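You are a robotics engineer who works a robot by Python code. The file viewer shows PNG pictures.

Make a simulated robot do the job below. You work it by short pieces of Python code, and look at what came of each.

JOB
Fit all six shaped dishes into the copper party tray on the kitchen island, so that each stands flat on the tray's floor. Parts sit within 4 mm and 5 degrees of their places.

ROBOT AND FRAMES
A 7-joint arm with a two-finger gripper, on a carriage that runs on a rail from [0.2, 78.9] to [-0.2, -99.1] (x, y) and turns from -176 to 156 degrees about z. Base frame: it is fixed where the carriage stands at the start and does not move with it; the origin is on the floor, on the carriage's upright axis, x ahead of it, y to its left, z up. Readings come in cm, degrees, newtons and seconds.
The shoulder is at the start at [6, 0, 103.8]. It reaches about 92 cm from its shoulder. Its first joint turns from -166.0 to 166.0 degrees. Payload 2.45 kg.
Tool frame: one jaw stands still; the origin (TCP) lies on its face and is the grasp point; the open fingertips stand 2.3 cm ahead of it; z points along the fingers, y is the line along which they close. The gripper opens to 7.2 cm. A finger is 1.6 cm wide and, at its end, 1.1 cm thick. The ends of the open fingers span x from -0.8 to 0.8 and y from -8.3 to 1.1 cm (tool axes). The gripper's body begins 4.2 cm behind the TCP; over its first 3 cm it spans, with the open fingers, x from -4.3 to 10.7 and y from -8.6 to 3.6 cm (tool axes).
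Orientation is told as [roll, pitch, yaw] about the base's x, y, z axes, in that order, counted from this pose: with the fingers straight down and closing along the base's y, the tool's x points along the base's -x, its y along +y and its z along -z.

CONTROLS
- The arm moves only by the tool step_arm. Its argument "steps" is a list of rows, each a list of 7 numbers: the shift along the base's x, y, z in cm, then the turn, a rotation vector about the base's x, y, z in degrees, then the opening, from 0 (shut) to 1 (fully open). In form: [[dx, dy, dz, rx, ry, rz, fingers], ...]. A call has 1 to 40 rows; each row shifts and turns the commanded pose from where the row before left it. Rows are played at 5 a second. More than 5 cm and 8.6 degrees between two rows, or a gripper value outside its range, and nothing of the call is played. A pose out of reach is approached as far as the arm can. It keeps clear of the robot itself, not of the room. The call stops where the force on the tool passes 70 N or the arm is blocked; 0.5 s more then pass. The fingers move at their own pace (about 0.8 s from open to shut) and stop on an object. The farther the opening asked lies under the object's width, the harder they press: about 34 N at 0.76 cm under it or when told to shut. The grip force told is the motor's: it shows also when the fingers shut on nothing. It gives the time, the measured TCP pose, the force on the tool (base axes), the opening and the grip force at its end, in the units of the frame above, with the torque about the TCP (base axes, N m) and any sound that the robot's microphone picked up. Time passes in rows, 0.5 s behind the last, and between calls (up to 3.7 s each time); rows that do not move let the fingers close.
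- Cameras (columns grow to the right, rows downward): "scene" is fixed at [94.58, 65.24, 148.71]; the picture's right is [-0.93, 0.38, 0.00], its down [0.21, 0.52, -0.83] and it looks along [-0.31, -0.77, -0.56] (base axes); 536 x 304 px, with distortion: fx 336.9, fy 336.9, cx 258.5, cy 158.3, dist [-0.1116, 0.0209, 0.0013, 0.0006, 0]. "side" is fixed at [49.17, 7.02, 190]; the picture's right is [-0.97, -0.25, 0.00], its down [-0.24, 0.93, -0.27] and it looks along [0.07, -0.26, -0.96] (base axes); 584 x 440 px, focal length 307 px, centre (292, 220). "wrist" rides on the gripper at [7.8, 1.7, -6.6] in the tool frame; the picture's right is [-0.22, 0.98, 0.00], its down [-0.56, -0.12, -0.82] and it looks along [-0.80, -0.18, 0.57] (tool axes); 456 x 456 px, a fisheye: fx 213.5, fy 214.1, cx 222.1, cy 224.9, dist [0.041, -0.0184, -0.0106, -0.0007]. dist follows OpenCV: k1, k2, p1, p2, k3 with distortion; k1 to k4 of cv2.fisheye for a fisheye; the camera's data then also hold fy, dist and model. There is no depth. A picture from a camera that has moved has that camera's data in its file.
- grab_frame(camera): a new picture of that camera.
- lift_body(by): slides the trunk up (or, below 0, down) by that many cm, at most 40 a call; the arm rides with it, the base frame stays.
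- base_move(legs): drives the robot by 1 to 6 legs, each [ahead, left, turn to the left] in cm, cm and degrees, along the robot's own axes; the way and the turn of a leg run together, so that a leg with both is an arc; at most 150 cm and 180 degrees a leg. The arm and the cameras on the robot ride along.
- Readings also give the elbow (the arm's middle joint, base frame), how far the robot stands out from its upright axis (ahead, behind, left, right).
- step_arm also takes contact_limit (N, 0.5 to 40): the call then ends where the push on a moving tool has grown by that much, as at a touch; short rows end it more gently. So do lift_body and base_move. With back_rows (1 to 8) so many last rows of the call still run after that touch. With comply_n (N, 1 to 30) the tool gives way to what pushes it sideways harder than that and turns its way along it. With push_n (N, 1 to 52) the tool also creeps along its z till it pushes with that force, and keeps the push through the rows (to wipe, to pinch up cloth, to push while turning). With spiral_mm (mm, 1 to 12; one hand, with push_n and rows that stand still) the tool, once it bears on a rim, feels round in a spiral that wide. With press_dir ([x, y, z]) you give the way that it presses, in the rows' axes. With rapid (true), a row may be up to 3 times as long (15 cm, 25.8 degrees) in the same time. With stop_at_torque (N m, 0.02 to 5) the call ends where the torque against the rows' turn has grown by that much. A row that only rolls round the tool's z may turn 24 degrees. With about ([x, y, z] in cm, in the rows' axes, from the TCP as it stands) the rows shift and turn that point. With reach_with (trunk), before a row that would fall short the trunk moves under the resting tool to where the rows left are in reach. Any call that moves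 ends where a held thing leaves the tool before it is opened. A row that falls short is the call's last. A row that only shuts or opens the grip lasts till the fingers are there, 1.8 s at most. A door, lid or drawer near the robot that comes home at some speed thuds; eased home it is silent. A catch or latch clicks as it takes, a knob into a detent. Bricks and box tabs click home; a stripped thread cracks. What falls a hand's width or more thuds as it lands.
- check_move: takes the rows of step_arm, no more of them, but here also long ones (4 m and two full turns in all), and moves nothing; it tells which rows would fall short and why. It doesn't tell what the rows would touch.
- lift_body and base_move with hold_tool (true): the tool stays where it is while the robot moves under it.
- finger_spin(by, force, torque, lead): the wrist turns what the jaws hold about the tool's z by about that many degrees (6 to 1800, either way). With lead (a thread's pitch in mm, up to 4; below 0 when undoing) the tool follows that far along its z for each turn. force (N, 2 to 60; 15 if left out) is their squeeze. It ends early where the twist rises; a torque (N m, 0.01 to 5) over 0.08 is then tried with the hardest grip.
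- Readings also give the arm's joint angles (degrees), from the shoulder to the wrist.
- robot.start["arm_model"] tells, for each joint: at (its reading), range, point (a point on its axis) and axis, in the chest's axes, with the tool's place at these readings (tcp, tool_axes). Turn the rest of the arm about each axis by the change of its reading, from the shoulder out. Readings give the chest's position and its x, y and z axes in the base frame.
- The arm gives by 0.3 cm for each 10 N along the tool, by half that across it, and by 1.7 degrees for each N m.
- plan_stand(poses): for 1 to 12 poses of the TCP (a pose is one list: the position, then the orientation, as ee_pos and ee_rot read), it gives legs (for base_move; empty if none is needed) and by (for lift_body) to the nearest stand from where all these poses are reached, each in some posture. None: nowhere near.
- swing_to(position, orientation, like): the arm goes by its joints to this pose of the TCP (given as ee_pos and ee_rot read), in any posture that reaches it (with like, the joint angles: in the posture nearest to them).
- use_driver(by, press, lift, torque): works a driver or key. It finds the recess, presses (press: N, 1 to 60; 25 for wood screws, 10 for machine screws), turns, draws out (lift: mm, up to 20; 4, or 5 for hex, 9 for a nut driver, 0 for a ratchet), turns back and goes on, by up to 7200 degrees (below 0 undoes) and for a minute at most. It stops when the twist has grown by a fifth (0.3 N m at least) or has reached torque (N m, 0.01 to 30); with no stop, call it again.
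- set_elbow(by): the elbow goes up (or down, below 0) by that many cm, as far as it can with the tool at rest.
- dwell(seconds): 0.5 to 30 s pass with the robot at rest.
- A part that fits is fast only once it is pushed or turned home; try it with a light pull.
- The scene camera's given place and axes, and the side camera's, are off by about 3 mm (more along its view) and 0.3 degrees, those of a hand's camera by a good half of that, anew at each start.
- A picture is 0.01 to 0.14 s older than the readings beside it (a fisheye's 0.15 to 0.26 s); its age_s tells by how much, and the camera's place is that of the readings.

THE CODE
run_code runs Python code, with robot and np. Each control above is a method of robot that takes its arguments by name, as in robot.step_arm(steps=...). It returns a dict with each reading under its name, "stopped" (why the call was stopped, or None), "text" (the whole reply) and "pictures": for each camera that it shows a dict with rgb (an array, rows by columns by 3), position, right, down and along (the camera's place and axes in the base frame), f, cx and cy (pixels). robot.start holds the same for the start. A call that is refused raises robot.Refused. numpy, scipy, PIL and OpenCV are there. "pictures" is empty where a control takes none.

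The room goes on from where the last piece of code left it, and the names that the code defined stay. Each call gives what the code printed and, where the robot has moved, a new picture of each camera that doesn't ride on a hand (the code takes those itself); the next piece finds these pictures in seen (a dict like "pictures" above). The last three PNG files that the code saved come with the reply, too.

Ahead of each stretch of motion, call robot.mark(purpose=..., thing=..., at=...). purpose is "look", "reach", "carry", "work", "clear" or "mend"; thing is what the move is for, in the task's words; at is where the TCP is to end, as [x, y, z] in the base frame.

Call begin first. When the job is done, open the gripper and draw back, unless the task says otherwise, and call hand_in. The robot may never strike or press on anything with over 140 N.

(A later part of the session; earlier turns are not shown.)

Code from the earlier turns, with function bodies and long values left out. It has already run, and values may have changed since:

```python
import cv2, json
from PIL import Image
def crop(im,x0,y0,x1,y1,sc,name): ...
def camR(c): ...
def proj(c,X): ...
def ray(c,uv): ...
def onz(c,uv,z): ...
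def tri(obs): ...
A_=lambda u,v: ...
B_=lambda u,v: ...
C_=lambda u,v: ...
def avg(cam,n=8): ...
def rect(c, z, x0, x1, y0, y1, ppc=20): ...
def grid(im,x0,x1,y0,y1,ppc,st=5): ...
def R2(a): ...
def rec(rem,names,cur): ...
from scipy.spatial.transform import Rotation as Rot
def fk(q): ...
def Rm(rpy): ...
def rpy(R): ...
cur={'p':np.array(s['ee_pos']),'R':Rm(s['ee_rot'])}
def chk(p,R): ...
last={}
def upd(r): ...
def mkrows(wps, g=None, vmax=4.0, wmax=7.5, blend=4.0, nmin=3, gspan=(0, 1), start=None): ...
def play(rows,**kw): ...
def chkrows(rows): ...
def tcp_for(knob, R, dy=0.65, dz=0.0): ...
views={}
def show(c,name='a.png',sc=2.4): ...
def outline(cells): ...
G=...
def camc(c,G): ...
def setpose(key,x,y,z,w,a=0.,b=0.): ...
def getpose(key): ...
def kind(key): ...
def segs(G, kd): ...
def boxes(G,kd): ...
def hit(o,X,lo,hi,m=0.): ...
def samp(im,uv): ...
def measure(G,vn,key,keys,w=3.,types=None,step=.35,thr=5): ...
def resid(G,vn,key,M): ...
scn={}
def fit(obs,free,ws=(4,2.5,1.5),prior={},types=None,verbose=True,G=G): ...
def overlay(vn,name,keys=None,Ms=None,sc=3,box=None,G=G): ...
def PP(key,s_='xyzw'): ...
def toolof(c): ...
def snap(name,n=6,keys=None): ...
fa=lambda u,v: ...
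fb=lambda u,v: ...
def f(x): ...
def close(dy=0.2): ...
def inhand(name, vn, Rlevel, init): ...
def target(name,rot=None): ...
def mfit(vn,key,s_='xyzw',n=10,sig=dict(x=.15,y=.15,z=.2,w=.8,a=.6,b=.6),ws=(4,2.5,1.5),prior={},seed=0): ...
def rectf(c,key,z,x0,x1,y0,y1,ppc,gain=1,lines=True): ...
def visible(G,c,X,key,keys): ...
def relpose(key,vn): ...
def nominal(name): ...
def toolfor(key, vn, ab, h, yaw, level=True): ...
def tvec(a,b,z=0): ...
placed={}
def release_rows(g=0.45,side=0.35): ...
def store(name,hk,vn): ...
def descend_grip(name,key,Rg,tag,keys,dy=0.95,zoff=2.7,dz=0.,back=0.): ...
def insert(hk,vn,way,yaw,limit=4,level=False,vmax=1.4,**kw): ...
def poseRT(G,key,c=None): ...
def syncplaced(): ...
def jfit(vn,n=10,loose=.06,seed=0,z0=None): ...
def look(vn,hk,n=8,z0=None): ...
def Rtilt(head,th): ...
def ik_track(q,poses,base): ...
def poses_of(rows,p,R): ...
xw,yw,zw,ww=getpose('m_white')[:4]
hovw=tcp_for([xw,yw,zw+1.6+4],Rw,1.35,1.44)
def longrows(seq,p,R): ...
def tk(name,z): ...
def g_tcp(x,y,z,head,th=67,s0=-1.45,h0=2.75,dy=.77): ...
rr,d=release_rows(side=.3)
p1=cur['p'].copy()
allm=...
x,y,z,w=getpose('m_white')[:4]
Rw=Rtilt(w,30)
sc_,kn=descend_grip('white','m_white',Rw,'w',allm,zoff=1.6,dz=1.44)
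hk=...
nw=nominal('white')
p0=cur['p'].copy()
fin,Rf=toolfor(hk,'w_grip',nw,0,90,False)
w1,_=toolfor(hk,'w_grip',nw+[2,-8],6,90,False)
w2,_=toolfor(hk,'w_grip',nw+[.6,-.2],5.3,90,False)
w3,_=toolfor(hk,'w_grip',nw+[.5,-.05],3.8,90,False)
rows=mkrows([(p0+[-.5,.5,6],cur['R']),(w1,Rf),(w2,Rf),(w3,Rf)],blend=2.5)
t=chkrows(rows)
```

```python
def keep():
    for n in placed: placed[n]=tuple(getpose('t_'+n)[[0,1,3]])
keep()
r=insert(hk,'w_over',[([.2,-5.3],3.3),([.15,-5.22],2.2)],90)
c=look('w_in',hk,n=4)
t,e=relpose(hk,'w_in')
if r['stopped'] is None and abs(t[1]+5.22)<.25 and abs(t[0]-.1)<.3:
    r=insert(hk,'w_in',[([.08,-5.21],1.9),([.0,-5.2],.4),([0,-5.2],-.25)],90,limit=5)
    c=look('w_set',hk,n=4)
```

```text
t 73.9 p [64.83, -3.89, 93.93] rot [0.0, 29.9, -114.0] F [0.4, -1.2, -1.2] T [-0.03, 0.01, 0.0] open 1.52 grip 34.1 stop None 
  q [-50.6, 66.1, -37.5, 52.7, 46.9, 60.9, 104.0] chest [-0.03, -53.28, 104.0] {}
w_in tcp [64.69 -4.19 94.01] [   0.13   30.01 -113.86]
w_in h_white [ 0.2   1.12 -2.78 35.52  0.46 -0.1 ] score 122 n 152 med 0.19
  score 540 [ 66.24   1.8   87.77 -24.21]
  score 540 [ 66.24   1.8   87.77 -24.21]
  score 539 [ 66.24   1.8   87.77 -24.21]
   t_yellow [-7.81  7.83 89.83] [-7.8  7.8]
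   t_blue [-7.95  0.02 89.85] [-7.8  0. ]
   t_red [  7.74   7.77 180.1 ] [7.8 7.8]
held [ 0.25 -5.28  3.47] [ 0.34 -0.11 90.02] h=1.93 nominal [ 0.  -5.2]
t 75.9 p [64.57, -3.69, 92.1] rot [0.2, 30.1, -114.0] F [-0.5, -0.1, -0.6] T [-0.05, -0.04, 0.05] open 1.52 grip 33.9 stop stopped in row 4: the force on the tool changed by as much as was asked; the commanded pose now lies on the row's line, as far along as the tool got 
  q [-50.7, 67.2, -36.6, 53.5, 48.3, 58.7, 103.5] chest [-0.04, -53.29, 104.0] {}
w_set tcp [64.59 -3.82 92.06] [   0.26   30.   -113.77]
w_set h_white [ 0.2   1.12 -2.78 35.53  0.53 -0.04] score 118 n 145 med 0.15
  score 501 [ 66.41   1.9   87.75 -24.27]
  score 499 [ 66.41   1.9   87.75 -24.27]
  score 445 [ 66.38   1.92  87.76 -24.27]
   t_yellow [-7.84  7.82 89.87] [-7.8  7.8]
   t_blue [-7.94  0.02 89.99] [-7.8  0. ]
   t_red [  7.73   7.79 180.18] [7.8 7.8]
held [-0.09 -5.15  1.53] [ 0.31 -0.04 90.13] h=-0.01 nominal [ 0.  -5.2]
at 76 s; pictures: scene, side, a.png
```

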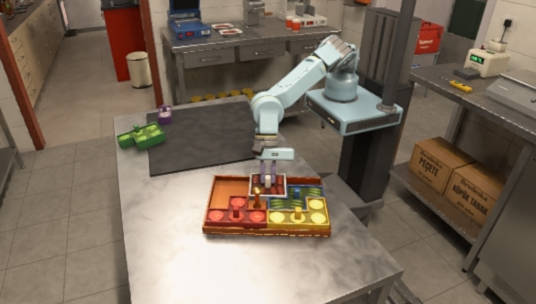

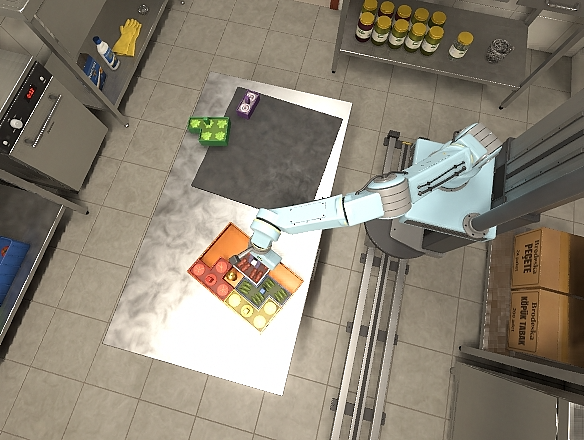

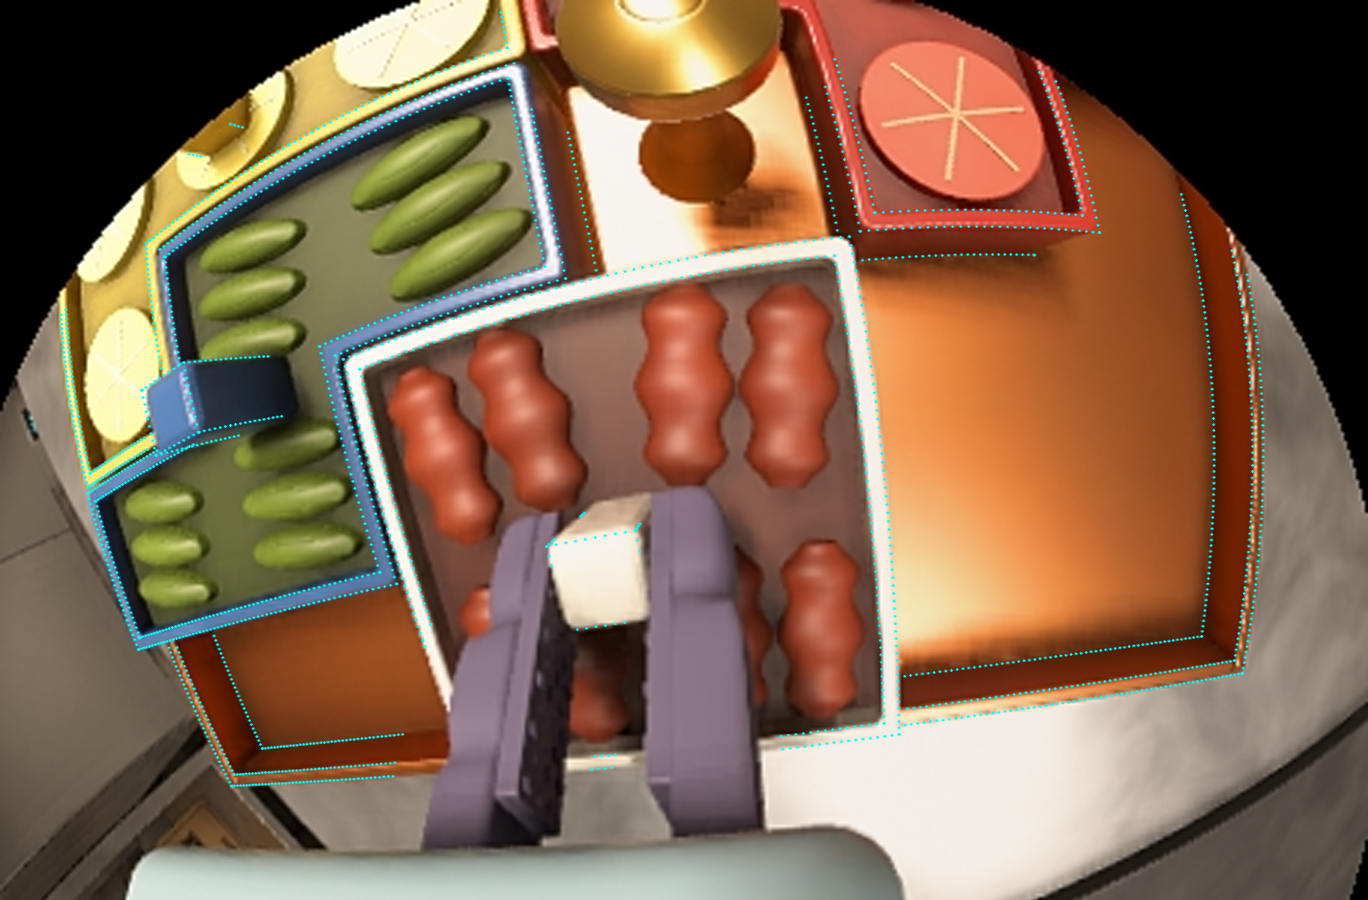

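```python
keep();store('white',hk,'w_set');syncplaced()
x,y,z,w=getpose('m_purple')[:4];z=89.25;Rp=Rtilt(w,30);p0=cur['p'].copy()
robot.mark(purpose='clear',thing='white dish',at=[float(v) for v in p0+[0,0,4.5]])
rr,d=release_rows(side=.3);cur['g']=.45
play(rr+mkrows([(p0+d+[0,0,4.5],cur['R'])],start=(p0+d,cur['R']),vmax=3))
robot.mark(purpose='reach',thing='purple dish',at=[float(v) for v in tcp_for([x,y,z+1.6],Rp,.8,1.44)])
hov=tcp_for([x,y,z+1.6+4],Rp,1.35,1.44)
rows=mkrows([(cur['p']+[0,-4,2],cur['R']),(hov+[-1.5,2,2.5],Rp),(hov,Rp)],blend=3);t=chkrows(rows);print(t)
if t.startswith('every'):
    play(rows)
    allm=['m_purple','m_green']
    c=snap('p_hov',keys=allm)
    mfit('p_hov','m_purple','xyzw',n=6)
    setpose('m_green',95.9,-49.1,89.0,14,0,3.5)
    mfit('p_hov','m_green','xyzwab',n=12,ws=(5,3,1.5),sig=dict(x=.3,y=.3,z=.3,w=1.5,a=1,b=1.5))
    overlay('p_hov','a.png',sc=3,box=(0,0,456,300))
```

```text
t 78.5 p [64.83, -3.93, 96.55] rot [0.3, 29.8, -114.0] F [-0.3, 0.2, 0.3] T [0.0, -0.01, 0.0] open 3.25 grip 0.0 stop None 
  q [-50.3, 65.0, -38.2, 50.5, 44.2, 63.8, 105.7] chest [-0.04, -53.29, 104.0] {}
every row is in reach
t 82.8 p [82.91, -62.22, 96.0] rot [-0.3, 29.9, 170.1] F [-0.6, -0.1, 0.1] T [0.01, -0.02, -0.01] open 3.25 grip 0.0 stop None 
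  q [-13.6, 70.6, -58.8, 52.6, 51.9, 60.4, 137.9] chest [-0.04, -53.28, 104.03] {}
p_hov tcp [ 82.78 -62.34  95.93] [ -0.26  29.91 170.19]
p_hov m_purple [ 83.8  -61.02  88.39 -10.12   0.     0.  ] score 59 n 119 med 0.50
p_hov m_green [ 95.77 -48.82  89.2   10.2    0.46   4.54] score 204 n 305 med 0.19
at 83 s; pictures: scene, side, a.png
```

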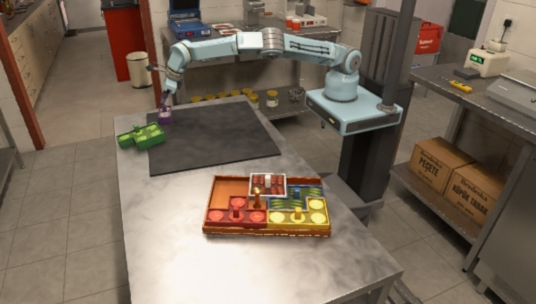

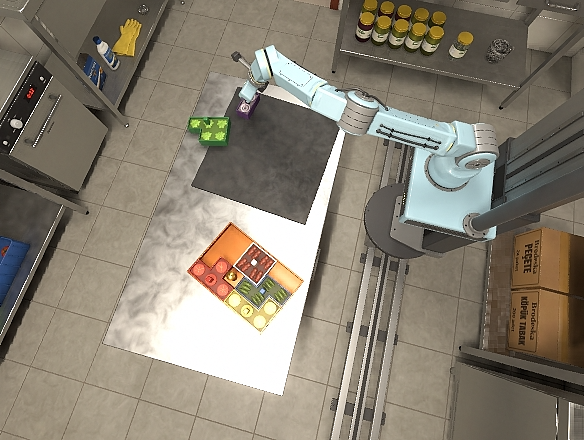

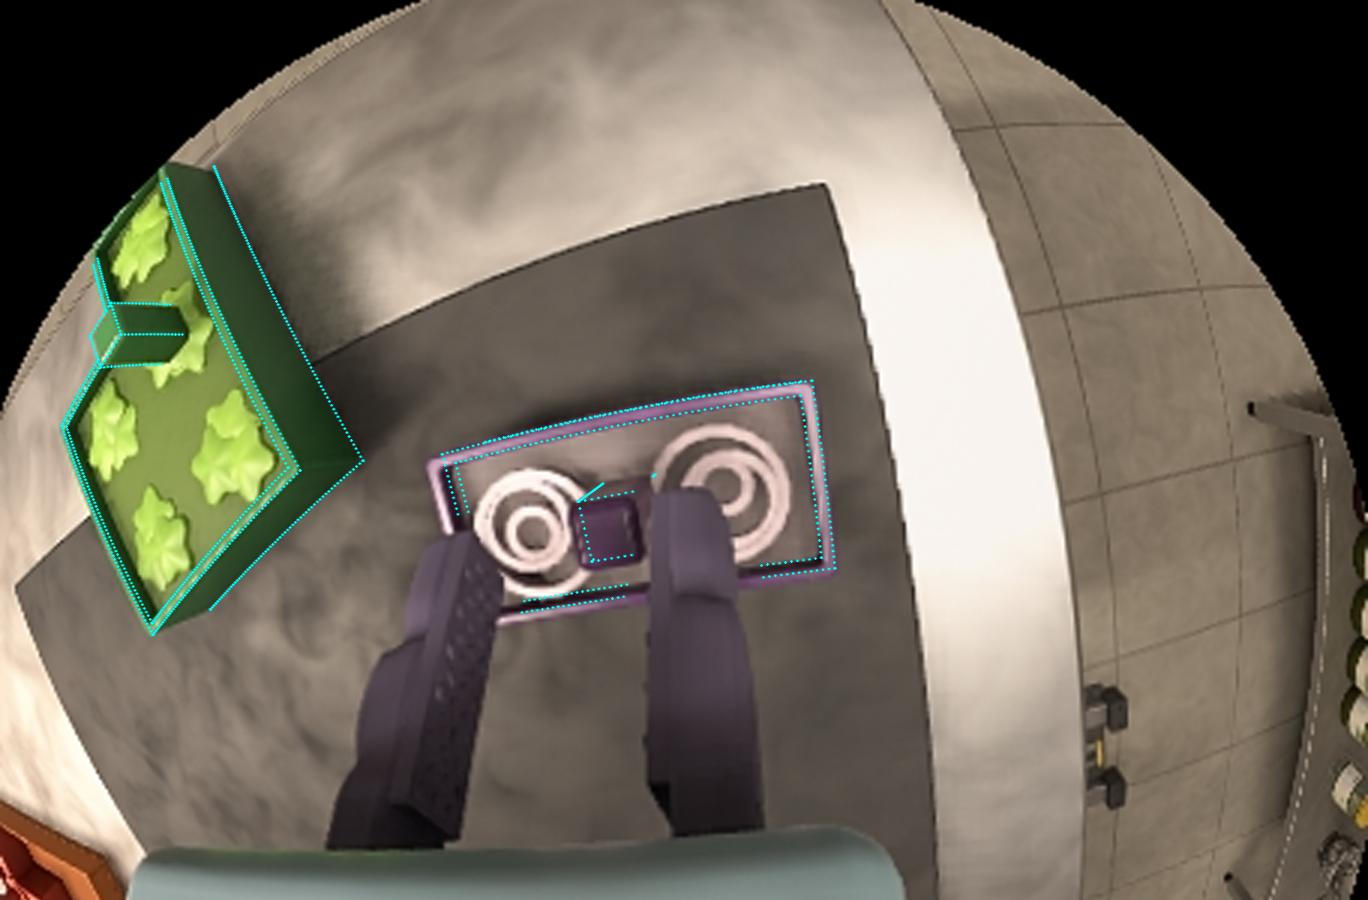

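```python
setpose('m_purple',83.6,-60.85,89.3,-9.8)
mfit('p_hov','m_purple','xyzw',n=14,ws=(3,2,1.5),sig=dict(x=.15,y=.15,z=.15,w=.6))
overlay('p_hov','a.png',sc=5,box=(120,105,300,230))
```

```text
p_hov m_purple [ 83.79 -60.93  89.28  -9.83   0.     0.  ] score 63 n 112 med 0.31
at 83 s; pictures: a.png
```

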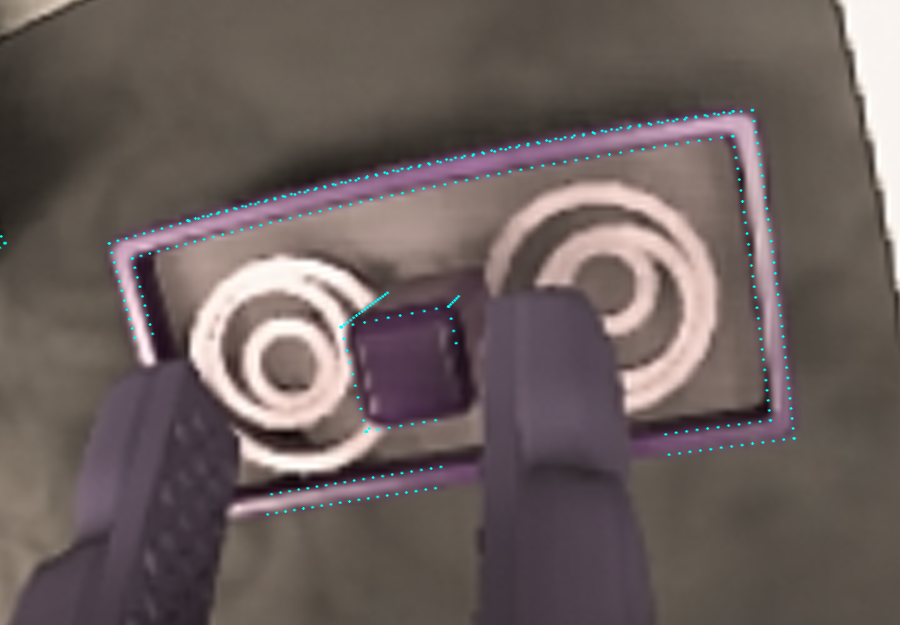

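```python
G['m_purple.z']=89.22
x,y,z,w=getpose('m_purple')[:4];Rp=Rtilt(w,30)
sc_,kn=descend_grip('purple','m_purple',Rp,'p',allm,zoff=1.6,dz=1.44,dy=1.0)
if sc_>50 and abs(kn[0])<.35 and -1.4<kn[1]<-.6 and 1<kn[2]<1.9 and last['stopped'] is None:
    r=close(max(0,-kn[1]-.8))
    c=snap('p_grip');hk=inhand('purple','p_grip',Rp,'m_purple');scn['p_grip']=[hk]+allm[1:]
    mfit('p_grip',hk,'xyzw',n=12,ws=(3,2,1.5),sig=dict(x=.12,y=.12,z=.15,w=.6));overlay('p_grip','a.png',sc=3,box=(0,0,456,300))
else: overlay('p_low','a.png',sc=3,box=(0,0,456,300))
```

```text
t 84.9 p [83.14, -61.65, 92.07] rot [-0.2, 29.9, 170.0] F [0.8, -0.5, -0.2] T [-0.02, 0.0, -0.01] open 3.25 grip 0.0 stop None 
  q [-14.0, 73.0, -57.0, 53.8, 54.8, 56.2, 137.9] chest [-0.03, -53.28, 104.03] {}
p_low tcp [ 83.05 -61.77  92.06] [ -0.13  30.01 170.2 ]
aim [ 82.91 -61.79  92.07]
p_low m_purple [ 83.92 -60.9   89.08  -9.78   0.     0.  ] score 62 n 121 med 0.37
knob point in tool [-0.08 -1.    1.55]
t 86.1 p [83.14, -61.53, 92.05] rot [-0.3, 30.4, 170.0] F [-0.2, 0.6, 0.2] T [-0.01, 0.01, -0.01] open 1.51 grip 34.8 stop None 
  q [-14.3, 73.0, -56.9, 54.2, 55.3, 55.4, 137.9] chest [-0.03, -53.28, 104.03] {}
p_grip tcp [ 83.06 -61.66  92.01] [ -0.13  30.53 170.22]
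p_grip h_purple [  0.84   0.67  -2.79 -10.66  -0.12   0.53] score 50 n 108 med 0.47
at 86 s; pictures: scene, side, a.png
```

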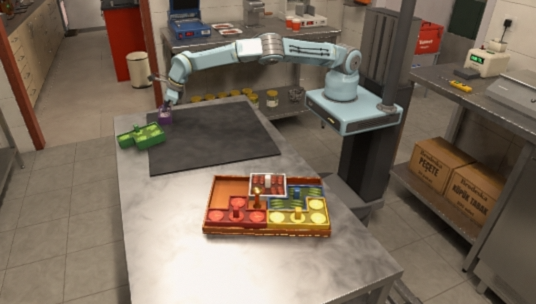

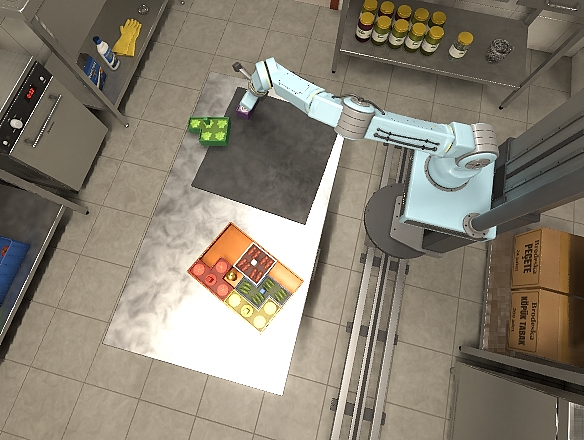

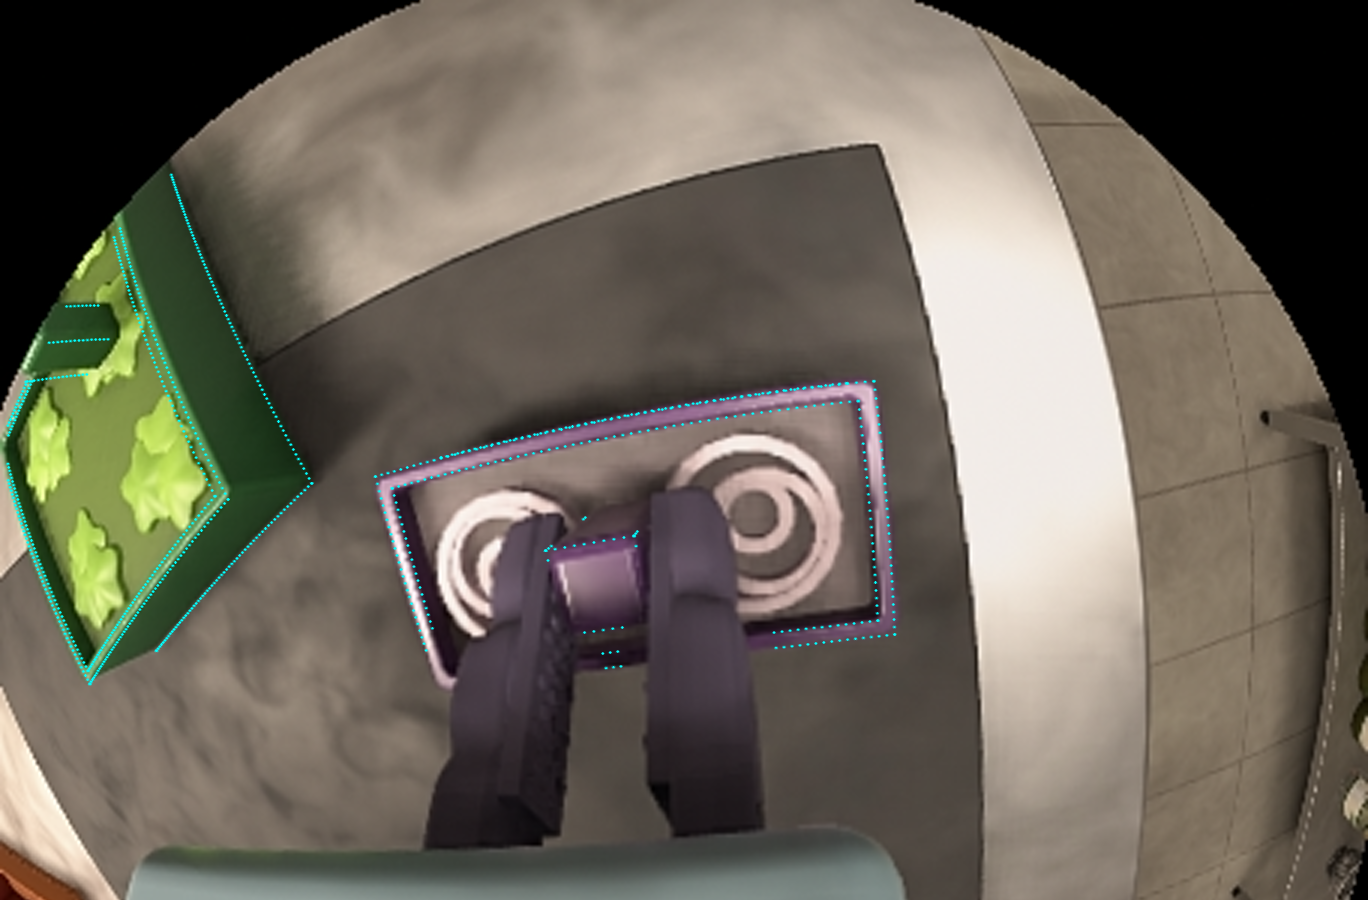

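```python
npu=nominal('purple');p0=cur['p'].copy()
G[hk+'.w']=-9.8
fin,Rf=toolfor(hk,'p_grip',npu,0,90,False);print(fin,rpy(Rf))
robot.mark(purpose='carry',thing='purple dish',at=[float(v) for v in fin])
w1,_=toolfor(hk,'p_grip',npu+[1.5,-8],6,90,False);w2,_=toolfor(hk,'p_grip',npu+[0,-.3],5.3,90,False);w3,_=toolfor(hk,'p_grip',npu+[0,-.05],3.85,90,False)
rows=mkrows([(p0+[-1,.5,6],cur['R']),(w1,Rf),(w2,Rf),(w3,Rf)],blend=2.5);t=chkrows(rows);print(len(rows),t)
if t.startswith('every'):
    play(rows);c=look('p_over',hk,n=8)
    Image.fromarray(rectf(camc(c,G),hk,0,-5,5,-7,7,70,1.)).save('b.png')
```

```text
[54.16 -1.94 92.07] [  -0.13   30.53 -114.37]
22 every row is in reach
t 90.9 p [54.37, -1.92, 95.89] rot [-0.2, 30.3, -114.7] F [-0.6, -0.2, -0.3] T [-0.02, -0.04, -0.02] open 1.51 grip 33.8 stop None 
  q [-63.0, 54.6, -36.3, 75.6, 52.2, 49.0, 103.5] chest [-0.13, -53.2, 103.71] {}
p_over tcp [54.33 -1.98 95.91] [  -0.03   30.35 -114.52]
p_over h_purple [ 0.89  0.62 -2.61 -9.98 -0.7  -0.3 ] score 65 n 112 med 0.32
  score 464 [ 66.23   1.79  87.67 -24.25]
  score 464 [ 66.23   1.79  87.67 -24.26]
  score 461 [ 66.24   1.79  87.67 -24.28]
   t_yellow [-7.79  7.85 89.93] [-7.8  7.8]
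   t_blue [-7.89  0.05 90.05] [-7.8  0. ]
   t_white [-0.09 -5.12 90.06] [ 0.  -5.2]
held [-10.07  -7.53   5.63] [-0.67 -0.66 89.59] h=4.09 nominal [-10.4  -7.8]
at 91 s; pictures: scene, side, a.png, b.png
```

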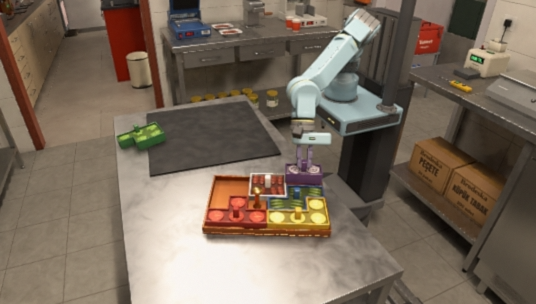

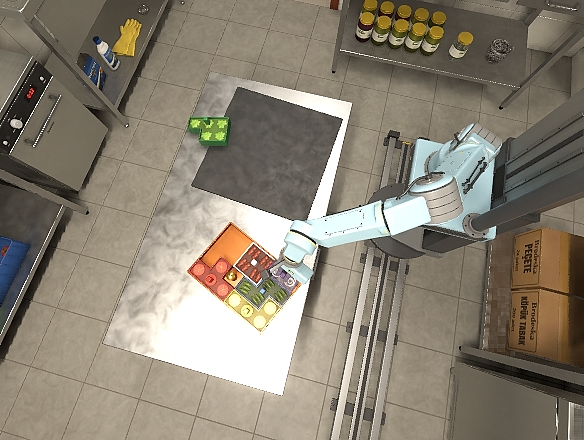

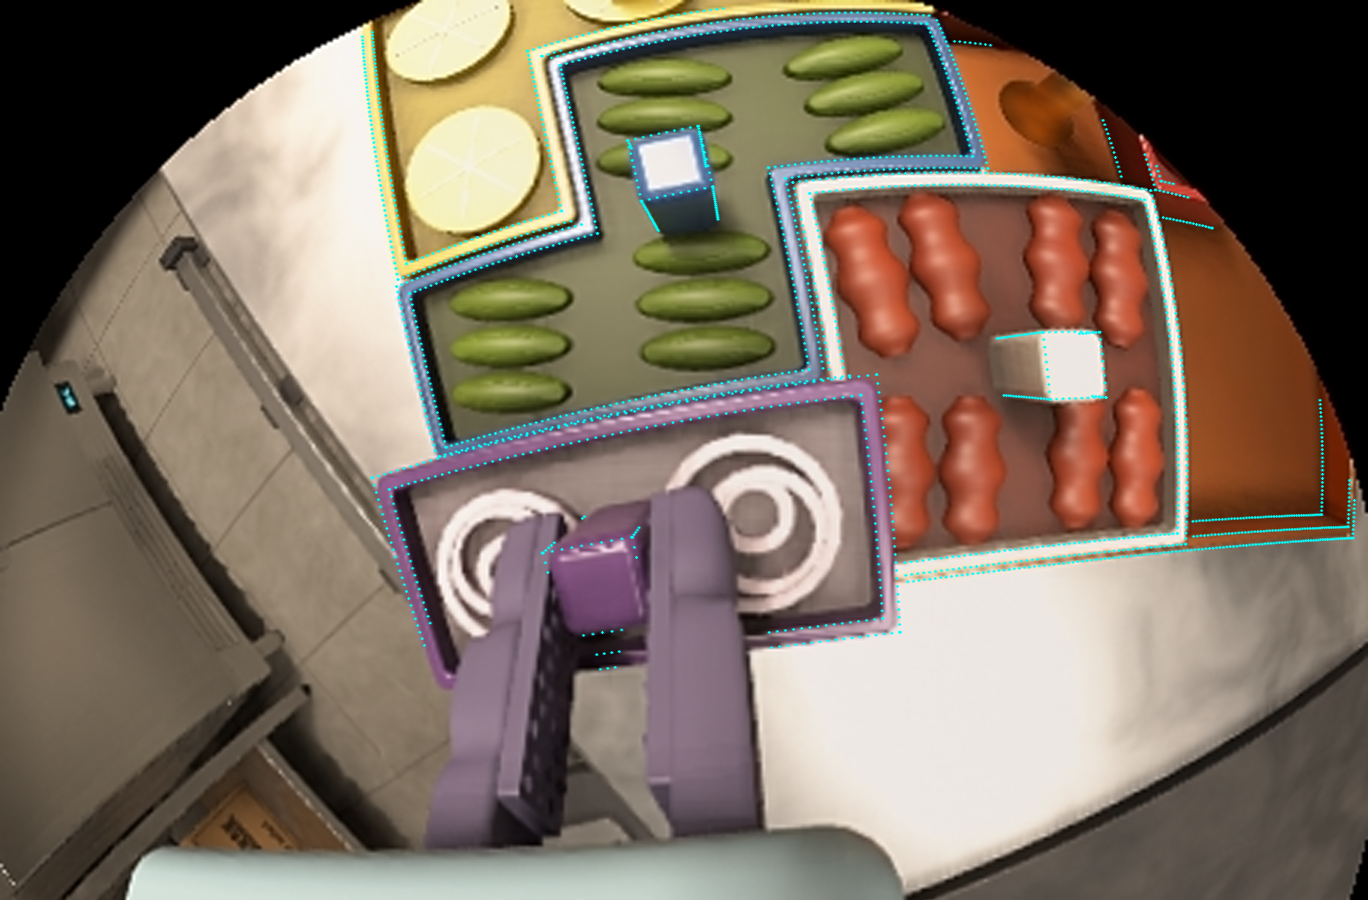

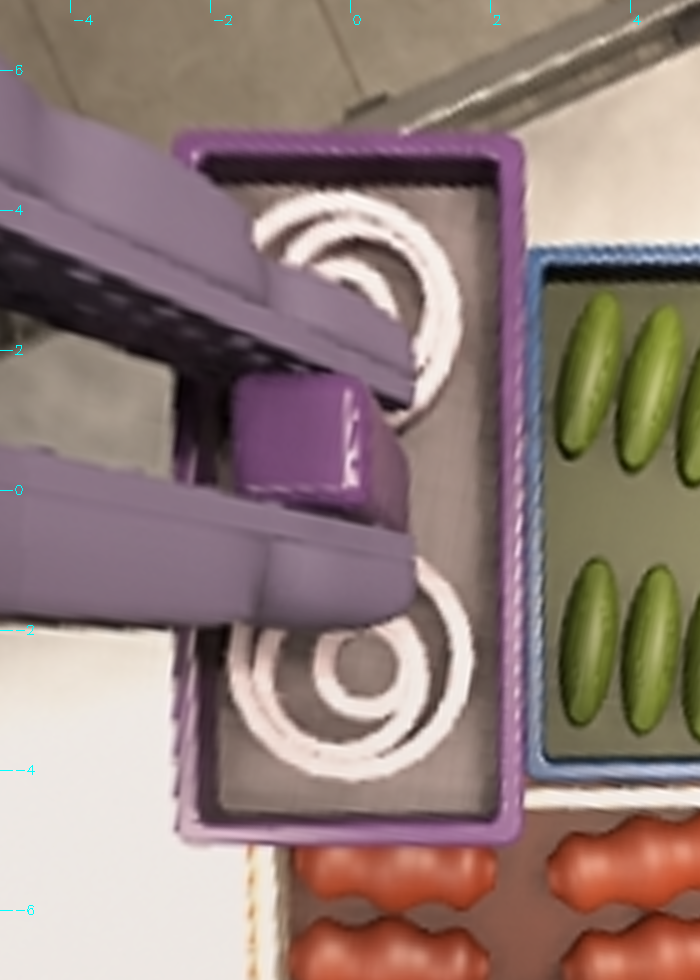

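```python
keep()
G[hk+'.a']=0;G[hk+'.b']=0;G[hk+'.z']=-2.72
for ty in (['ro'],['ro','ri'],['ro','kt']):
    H=dict(G);fit([('p_over',hk)],PP(hk,'xyzw'),ws=(2,1.5,1.2),types=ty,G=H)
fit([('p_over',hk)],PP(hk,'xyzw'),ws=(2,1.5,1.2),types=['ro'])
print(relpose(hk,'p_over'))
im=rectf(camc(views['p_over'],G),hk,0,-5,5,-7,7,70,1.)
cv2.rectangle(im,(int((5-2.52)*70),int((7-5.12)*70)),(int((5+2.52)*70),int((7+5.12)*70)),(0,255,0),1)
Image.fromarray(im).save('b.png')
```

```text
h_purple.x=0.846(0.008) h_purple.y=0.683(0.011) h_purple.z=-2.771(0.025) h_purple.w=-10.449(0.161)
p_over/h_purple n57 med0.14
h_purple.x=0.880(0.008) h_purple.y=0.594(0.012) h_purple.z=-2.625(0.022) h_purple.w=-10.072(0.135)
p_over/h_purple n106 med0.35
h_purple.x=0.845(0.008) h_purple.y=0.683(0.011) h_purple.z=-2.772(0.024) h_purple.w=-10.449(0.158)
p_over/h_purple n62 med0.14
h_purple.x=0.846(0.008) h_purple.y=0.683(0.011) h_purple.z=-2.771(0.025) h_purple.w=-10.449(0.161)
p_over/h_purple n57 med0.14
(array([-10.13,  -7.58,   5.47]), array([ 0.03, -0.35, 89.12]))
at 91 s; pictures: b.png
```

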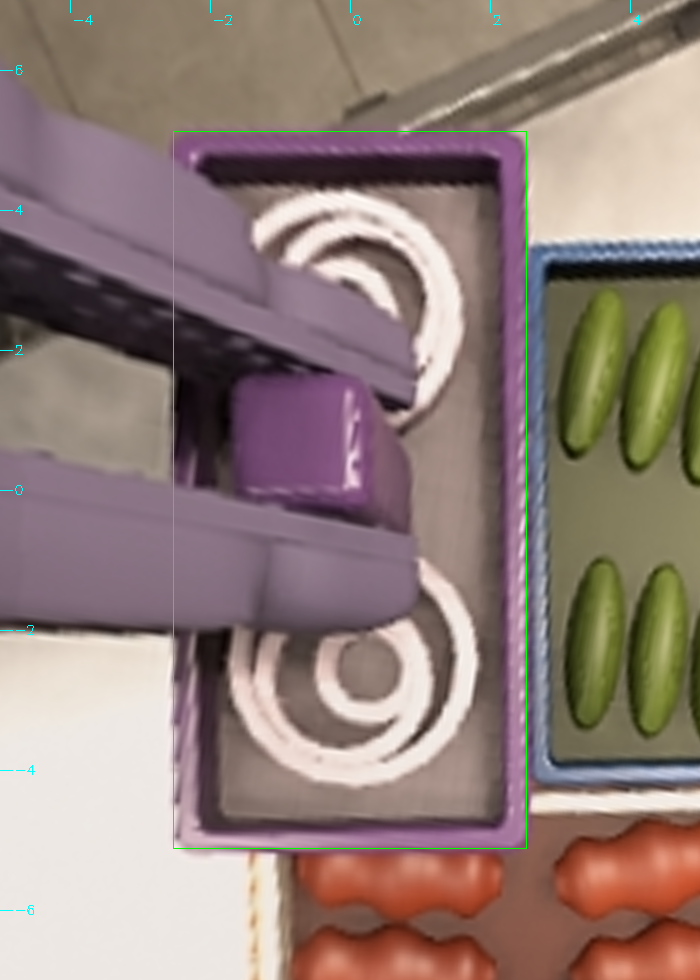

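```python
G[hk+'.w']=-10.25
def look2(vn,hk,n=4):
    c=snap(vn,keys=[hk,'tray']+syncplaced());jfit(vn,n)
    H=dict(G);fit([(vn,hk)],PP(hk,'xyzw'),ws=(2,1.5,1.2),types=['ro'],G=H)
    t,e=relpose(hk,vn);print('held',t,e,'h=%.2f'%(t[2]-G['H']+G['TH']),'nominal',nominal(kind(hk)))
    overlay(vn,'a.png',sc=3,box=(0,0,456,300));return c
r=insert(hk,'p_over',[([-10.52,-7.88],3.6),([-10.5,-7.85],2.3)],90,vmax=.9)
c=look2('p_in',hk)
t,e=relpose(hk,'p_in')
if r['stopped'] is None and abs(t[1]+7.8)<.25 and abs(t[0]+10.46)<.25:
    r=insert(hk,'p_in',[([-10.45,-7.8],t[2]-1.54-.15),([-10.44,-7.8],-.25)],90,limit=5)
    c=look2('p_set',hk)
```

```text
t 92.5 p [53.95, -1.88, 94.43] rot [0.0, 30.2, -114.1] F [-0.1, -0.2, -1.3] T [-0.03, -0.01, -0.06] open 1.51 grip 34.2 stop None 
  q [-62.7, 55.1, -34.8, 77.2, 54.2, 46.9, 101.5] chest [-0.13, -53.2, 103.71] {}
p_in tcp [53.97 -2.04 94.36] [  -0.07   30.3  -114.1 ]
  score 377 [ 66.26   1.83  87.81 -24.29]
  score 377 [ 66.26   1.83  87.81 -24.29]
  score 377 [ 66.26   1.83  87.81 -24.29]
   t_yellow [-7.79  7.87 89.98] [-7.8  7.8]
   t_blue [-7.89  0.06 89.92] [-7.8  0. ]
   t_white [-0.07 -5.11 90.03] [ 0.  -5.2]
h_purple.x=0.865(0.008) h_purple.y=0.670(0.011) h_purple.z=-2.745(0.024) h_purple.w=-10.419(0.171)
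p_in/h_purple n57 med0.13
held [-10.43  -7.86   3.78] [ 0.06 -0.3  89.8 ] h=2.25 nominal [-10.4  -7.8]
t 94.4 p [53.95, -1.87, 91.99] rot [-0.1, 30.3, -113.8] F [2.5, -1.5, -1.3] T [-0.01, -0.07, -0.08] open 1.51 grip 33.9 stop stopped in row 4: the force on the tool changed by as much as was asked; the commanded pose now lies on the row's line, as far along as the tool got 
  q [-61.9, 56.7, -33.0, 77.7, 56.9, 44.3, 99.5] chest [-0.11, -53.21, 103.7] {}
p_set tcp [53.88 -1.93 91.95] [   0.09   30.37 -113.69]
  score 322 [ 66.23   1.86  87.67 -24.32]
  score 322 [ 66.23   1.86  87.67 -24.32]
  score 322 [ 66.23   1.86  87.67 -24.32]
   t_yellow [-7.8   7.86 89.99] [-7.8  7.8]
   t_blue [-7.92  0.06 90.15] [-7.8  0. ]
   t_white [-0.05 -5.1  90.2 ] [ 0.  -5.2]
h_purple.x=0.851(0.007) h_purple.y=0.667(0.009) h_purple.z=-2.761(0.021) h_purple.w=-10.387(0.146)
p_set/h_purple n57 med0.08
held [-10.52  -7.81   1.51] [-0.08 -0.37 90.16] h=-0.03 nominal [-10.4  -7.8]
at 94 s; pictures: scene, side, a.png
```

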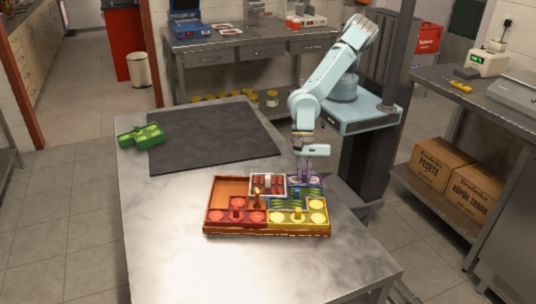

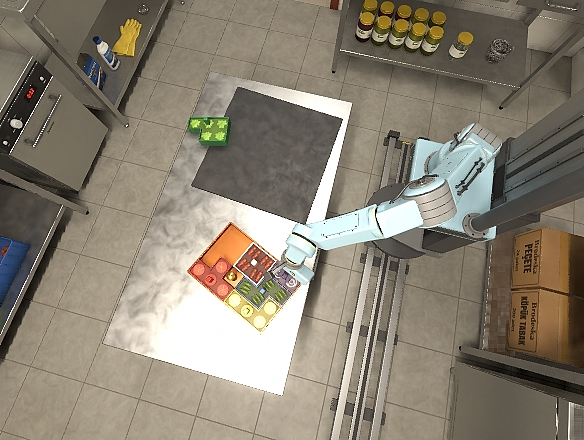

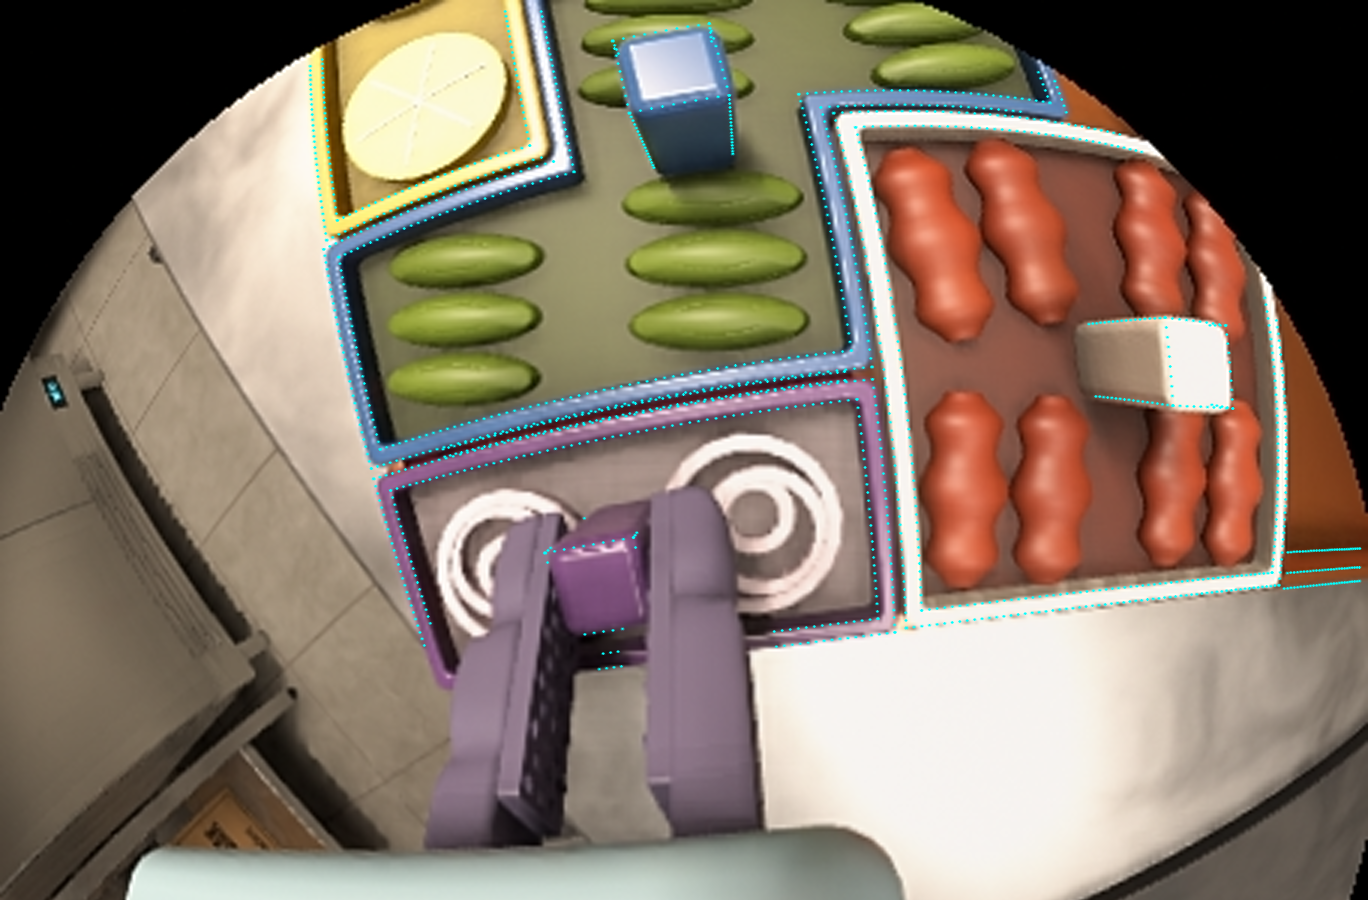

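```python
keep();store('purple',hk,'p_set');syncplaced()
for v in ('p_hov','p_low','p_grip'):
    H=dict(G);fit([(v,'m_green')],PP('m_green','xyzwab'),ws=(3,2,1.5),G=H)
fit([(v,'m_green') for v in ('p_hov','p_low','p_grip','r_hov')],PP('m_green','xyzwab'),ws=(3,2,1.5))
THD=69.
def gpose(s0=-1.5,h0=2.9,dy=.95,key='m_green'):
    R,T=poseRT(G,key);return T+R@[s0,-dy,h0],R@Rtilt(0,THD)
pg,Rg=gpose();print(pg,rpy(Rg),'wrist',pg-Rg[:,2]*18.16,np.linalg.norm(pg-Rg[:,2]*18.16-[5.9,-53.3,103.8]))
ph,_=gpose(-4.0,5.2,1.4)
p0=cur['p'].copy();d=cur['R'][:,1]*.3
way=[(p0+d+[0,0,4.5],cur['R']),(p0+[3,-8,7.5],Rtilt(58,35)),(ph+[-6,1,3.5],Rtilt(13,62)),(ph,Rg)]
rows=mkrows(way,start=(p0+d,cur['R']),blend=3);print(len(rows),chkrows(rows+longrows([(pg,Rg)],ph,Rg)))
```

```text
m_green.x=95.757(0.012) m_green.y=-48.780(0.039) m_green.z=89.170(0.044) m_green.w=10.420(0.147) m_green.a=1.280(0.192) m_green.b=4.866(0.176)
p_hov/m_green n305 med0.17
m_green.x=95.898(0.011) m_green.y=-48.790(0.043) m_green.z=88.973(0.044) m_green.w=10.516(0.148) m_green.a=1.426(0.160) m_green.b=5.189(0.163)
p_low/m_green n238 med0.11
m_green.x=95.841(0.011) m_green.y=-48.926(0.044) m_green.z=89.127(0.043) m_green.w=10.493(0.146) m_green.a=1.570(0.164) m_green.b=5.191(0.156)
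p_grip/m_green n238 med0.11
m_green.x=95.843(0.008) m_green.y=-48.924(0.013) m_green.z=89.133(0.014) m_green.w=10.339(0.107) m_green.a=0.928(0.101) m_green.b=5.153(0.106)
p_hov/m_green n306 med0.60 p_low/m_green n229 med0.29 p_grip/m_green n229 med0.22 r_hov/m_green n164 med0.30
[ 94.81 -50.13  92.14] [  -2.1    63.83 -171.63] wrist [ 78.79 -53.16 100.14] 72.98118284260279
21 every row is in reach
at 94 s; pictures: scene, side
```

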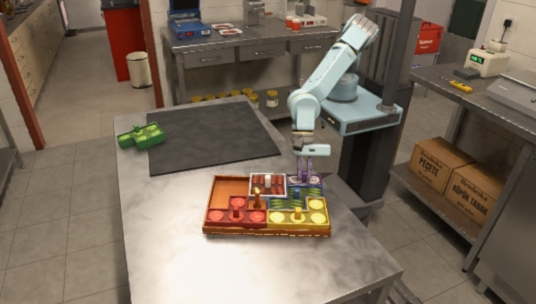

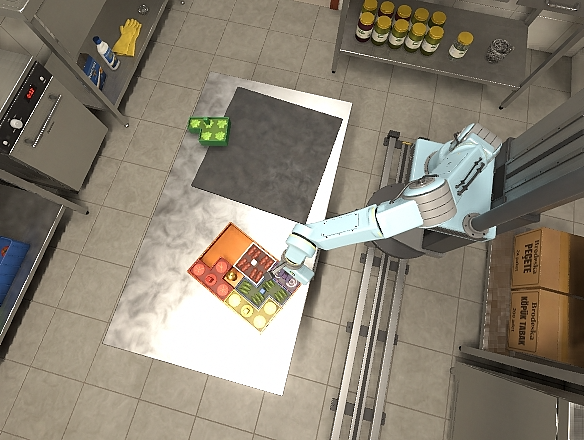

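```python
THD=70.5
pg,Rg=gpose(-1.55,3.0);ph,_=gpose(-3.8,5.2,1.4)
robot.mark(purpose='clear',thing='purple dish',at=[float(v) for v in p0+[0,0,4.5]])
rr,d=release_rows(side=.3);cur['g']=.45
play(rr+mkrows([(p0+d+[0,0,4.5],cur['R'])],start=(p0+d,cur['R']),vmax=3))
robot.mark(purpose='reach',thing='green dish',at=[float(v) for v in pg])
way=[(p0+[3,-8,7.5],Rtilt(58,35)),(ph+[-6,1,3.5],Rtilt(13,63)),(ph,Rg)]
rows=mkrows(way,blend=3);t=chkrows(rows);print(t)
if t.startswith('every'):
    play(rows);print(last['elbow'])
    c=snap('g_hov',keys=['m_green'])
    mfit('g_hov','m_green','xyzwab',n=10,ws=(5,3,1.5),sig=dict(x=.2,y=.2,z=.2,w=.7,a=.7,b=.7))
    overlay('g_hov','a.png',sc=3,box=(0,0,456,330))
    sc3=avg('scene');crop(np.clip(sc3['rgb'],0,255).astype(np.uint8),105,60,265,170,8,'b.png')
```

```text
t 96.4 p [54.12, -2.08, 96.46] rot [0.1, 30.3, -113.9] F [0.8, -0.8, 0.1] T [0.0, 0.0, 0.02] open 3.19 grip 0.0 stop None 
  q [-62.8, 53.6, -35.7, 76.2, 51.4, 49.0, 102.9] chest [-0.12, -53.21, 103.7] {}
every row is in reach
t 100.9 p [92.91, -50.85, 94.87] rot [-2.0, 65.2, -171.2] F [0.1, -0.3, -0.5] T [-0.01, 0.01, 0.0] open 3.19 grip 0.1 stop None 
  q [-9.9, 75.3, -34.2, 43.0, 104.7, 27.3, 88.0] chest [-0.16, -53.4, 103.93] {}
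[45.85, -48.74, 111.35]
g_hov tcp [ 92.9  -50.91  94.87] [  -1.88   65.22 -171.  ]
g_hov m_green [ 95.92 -48.74  89.1   10.39   1.72   4.56] score 90 n 120 med 0.20
at 101 s; pictures: scene, side, a.png, b.png
```

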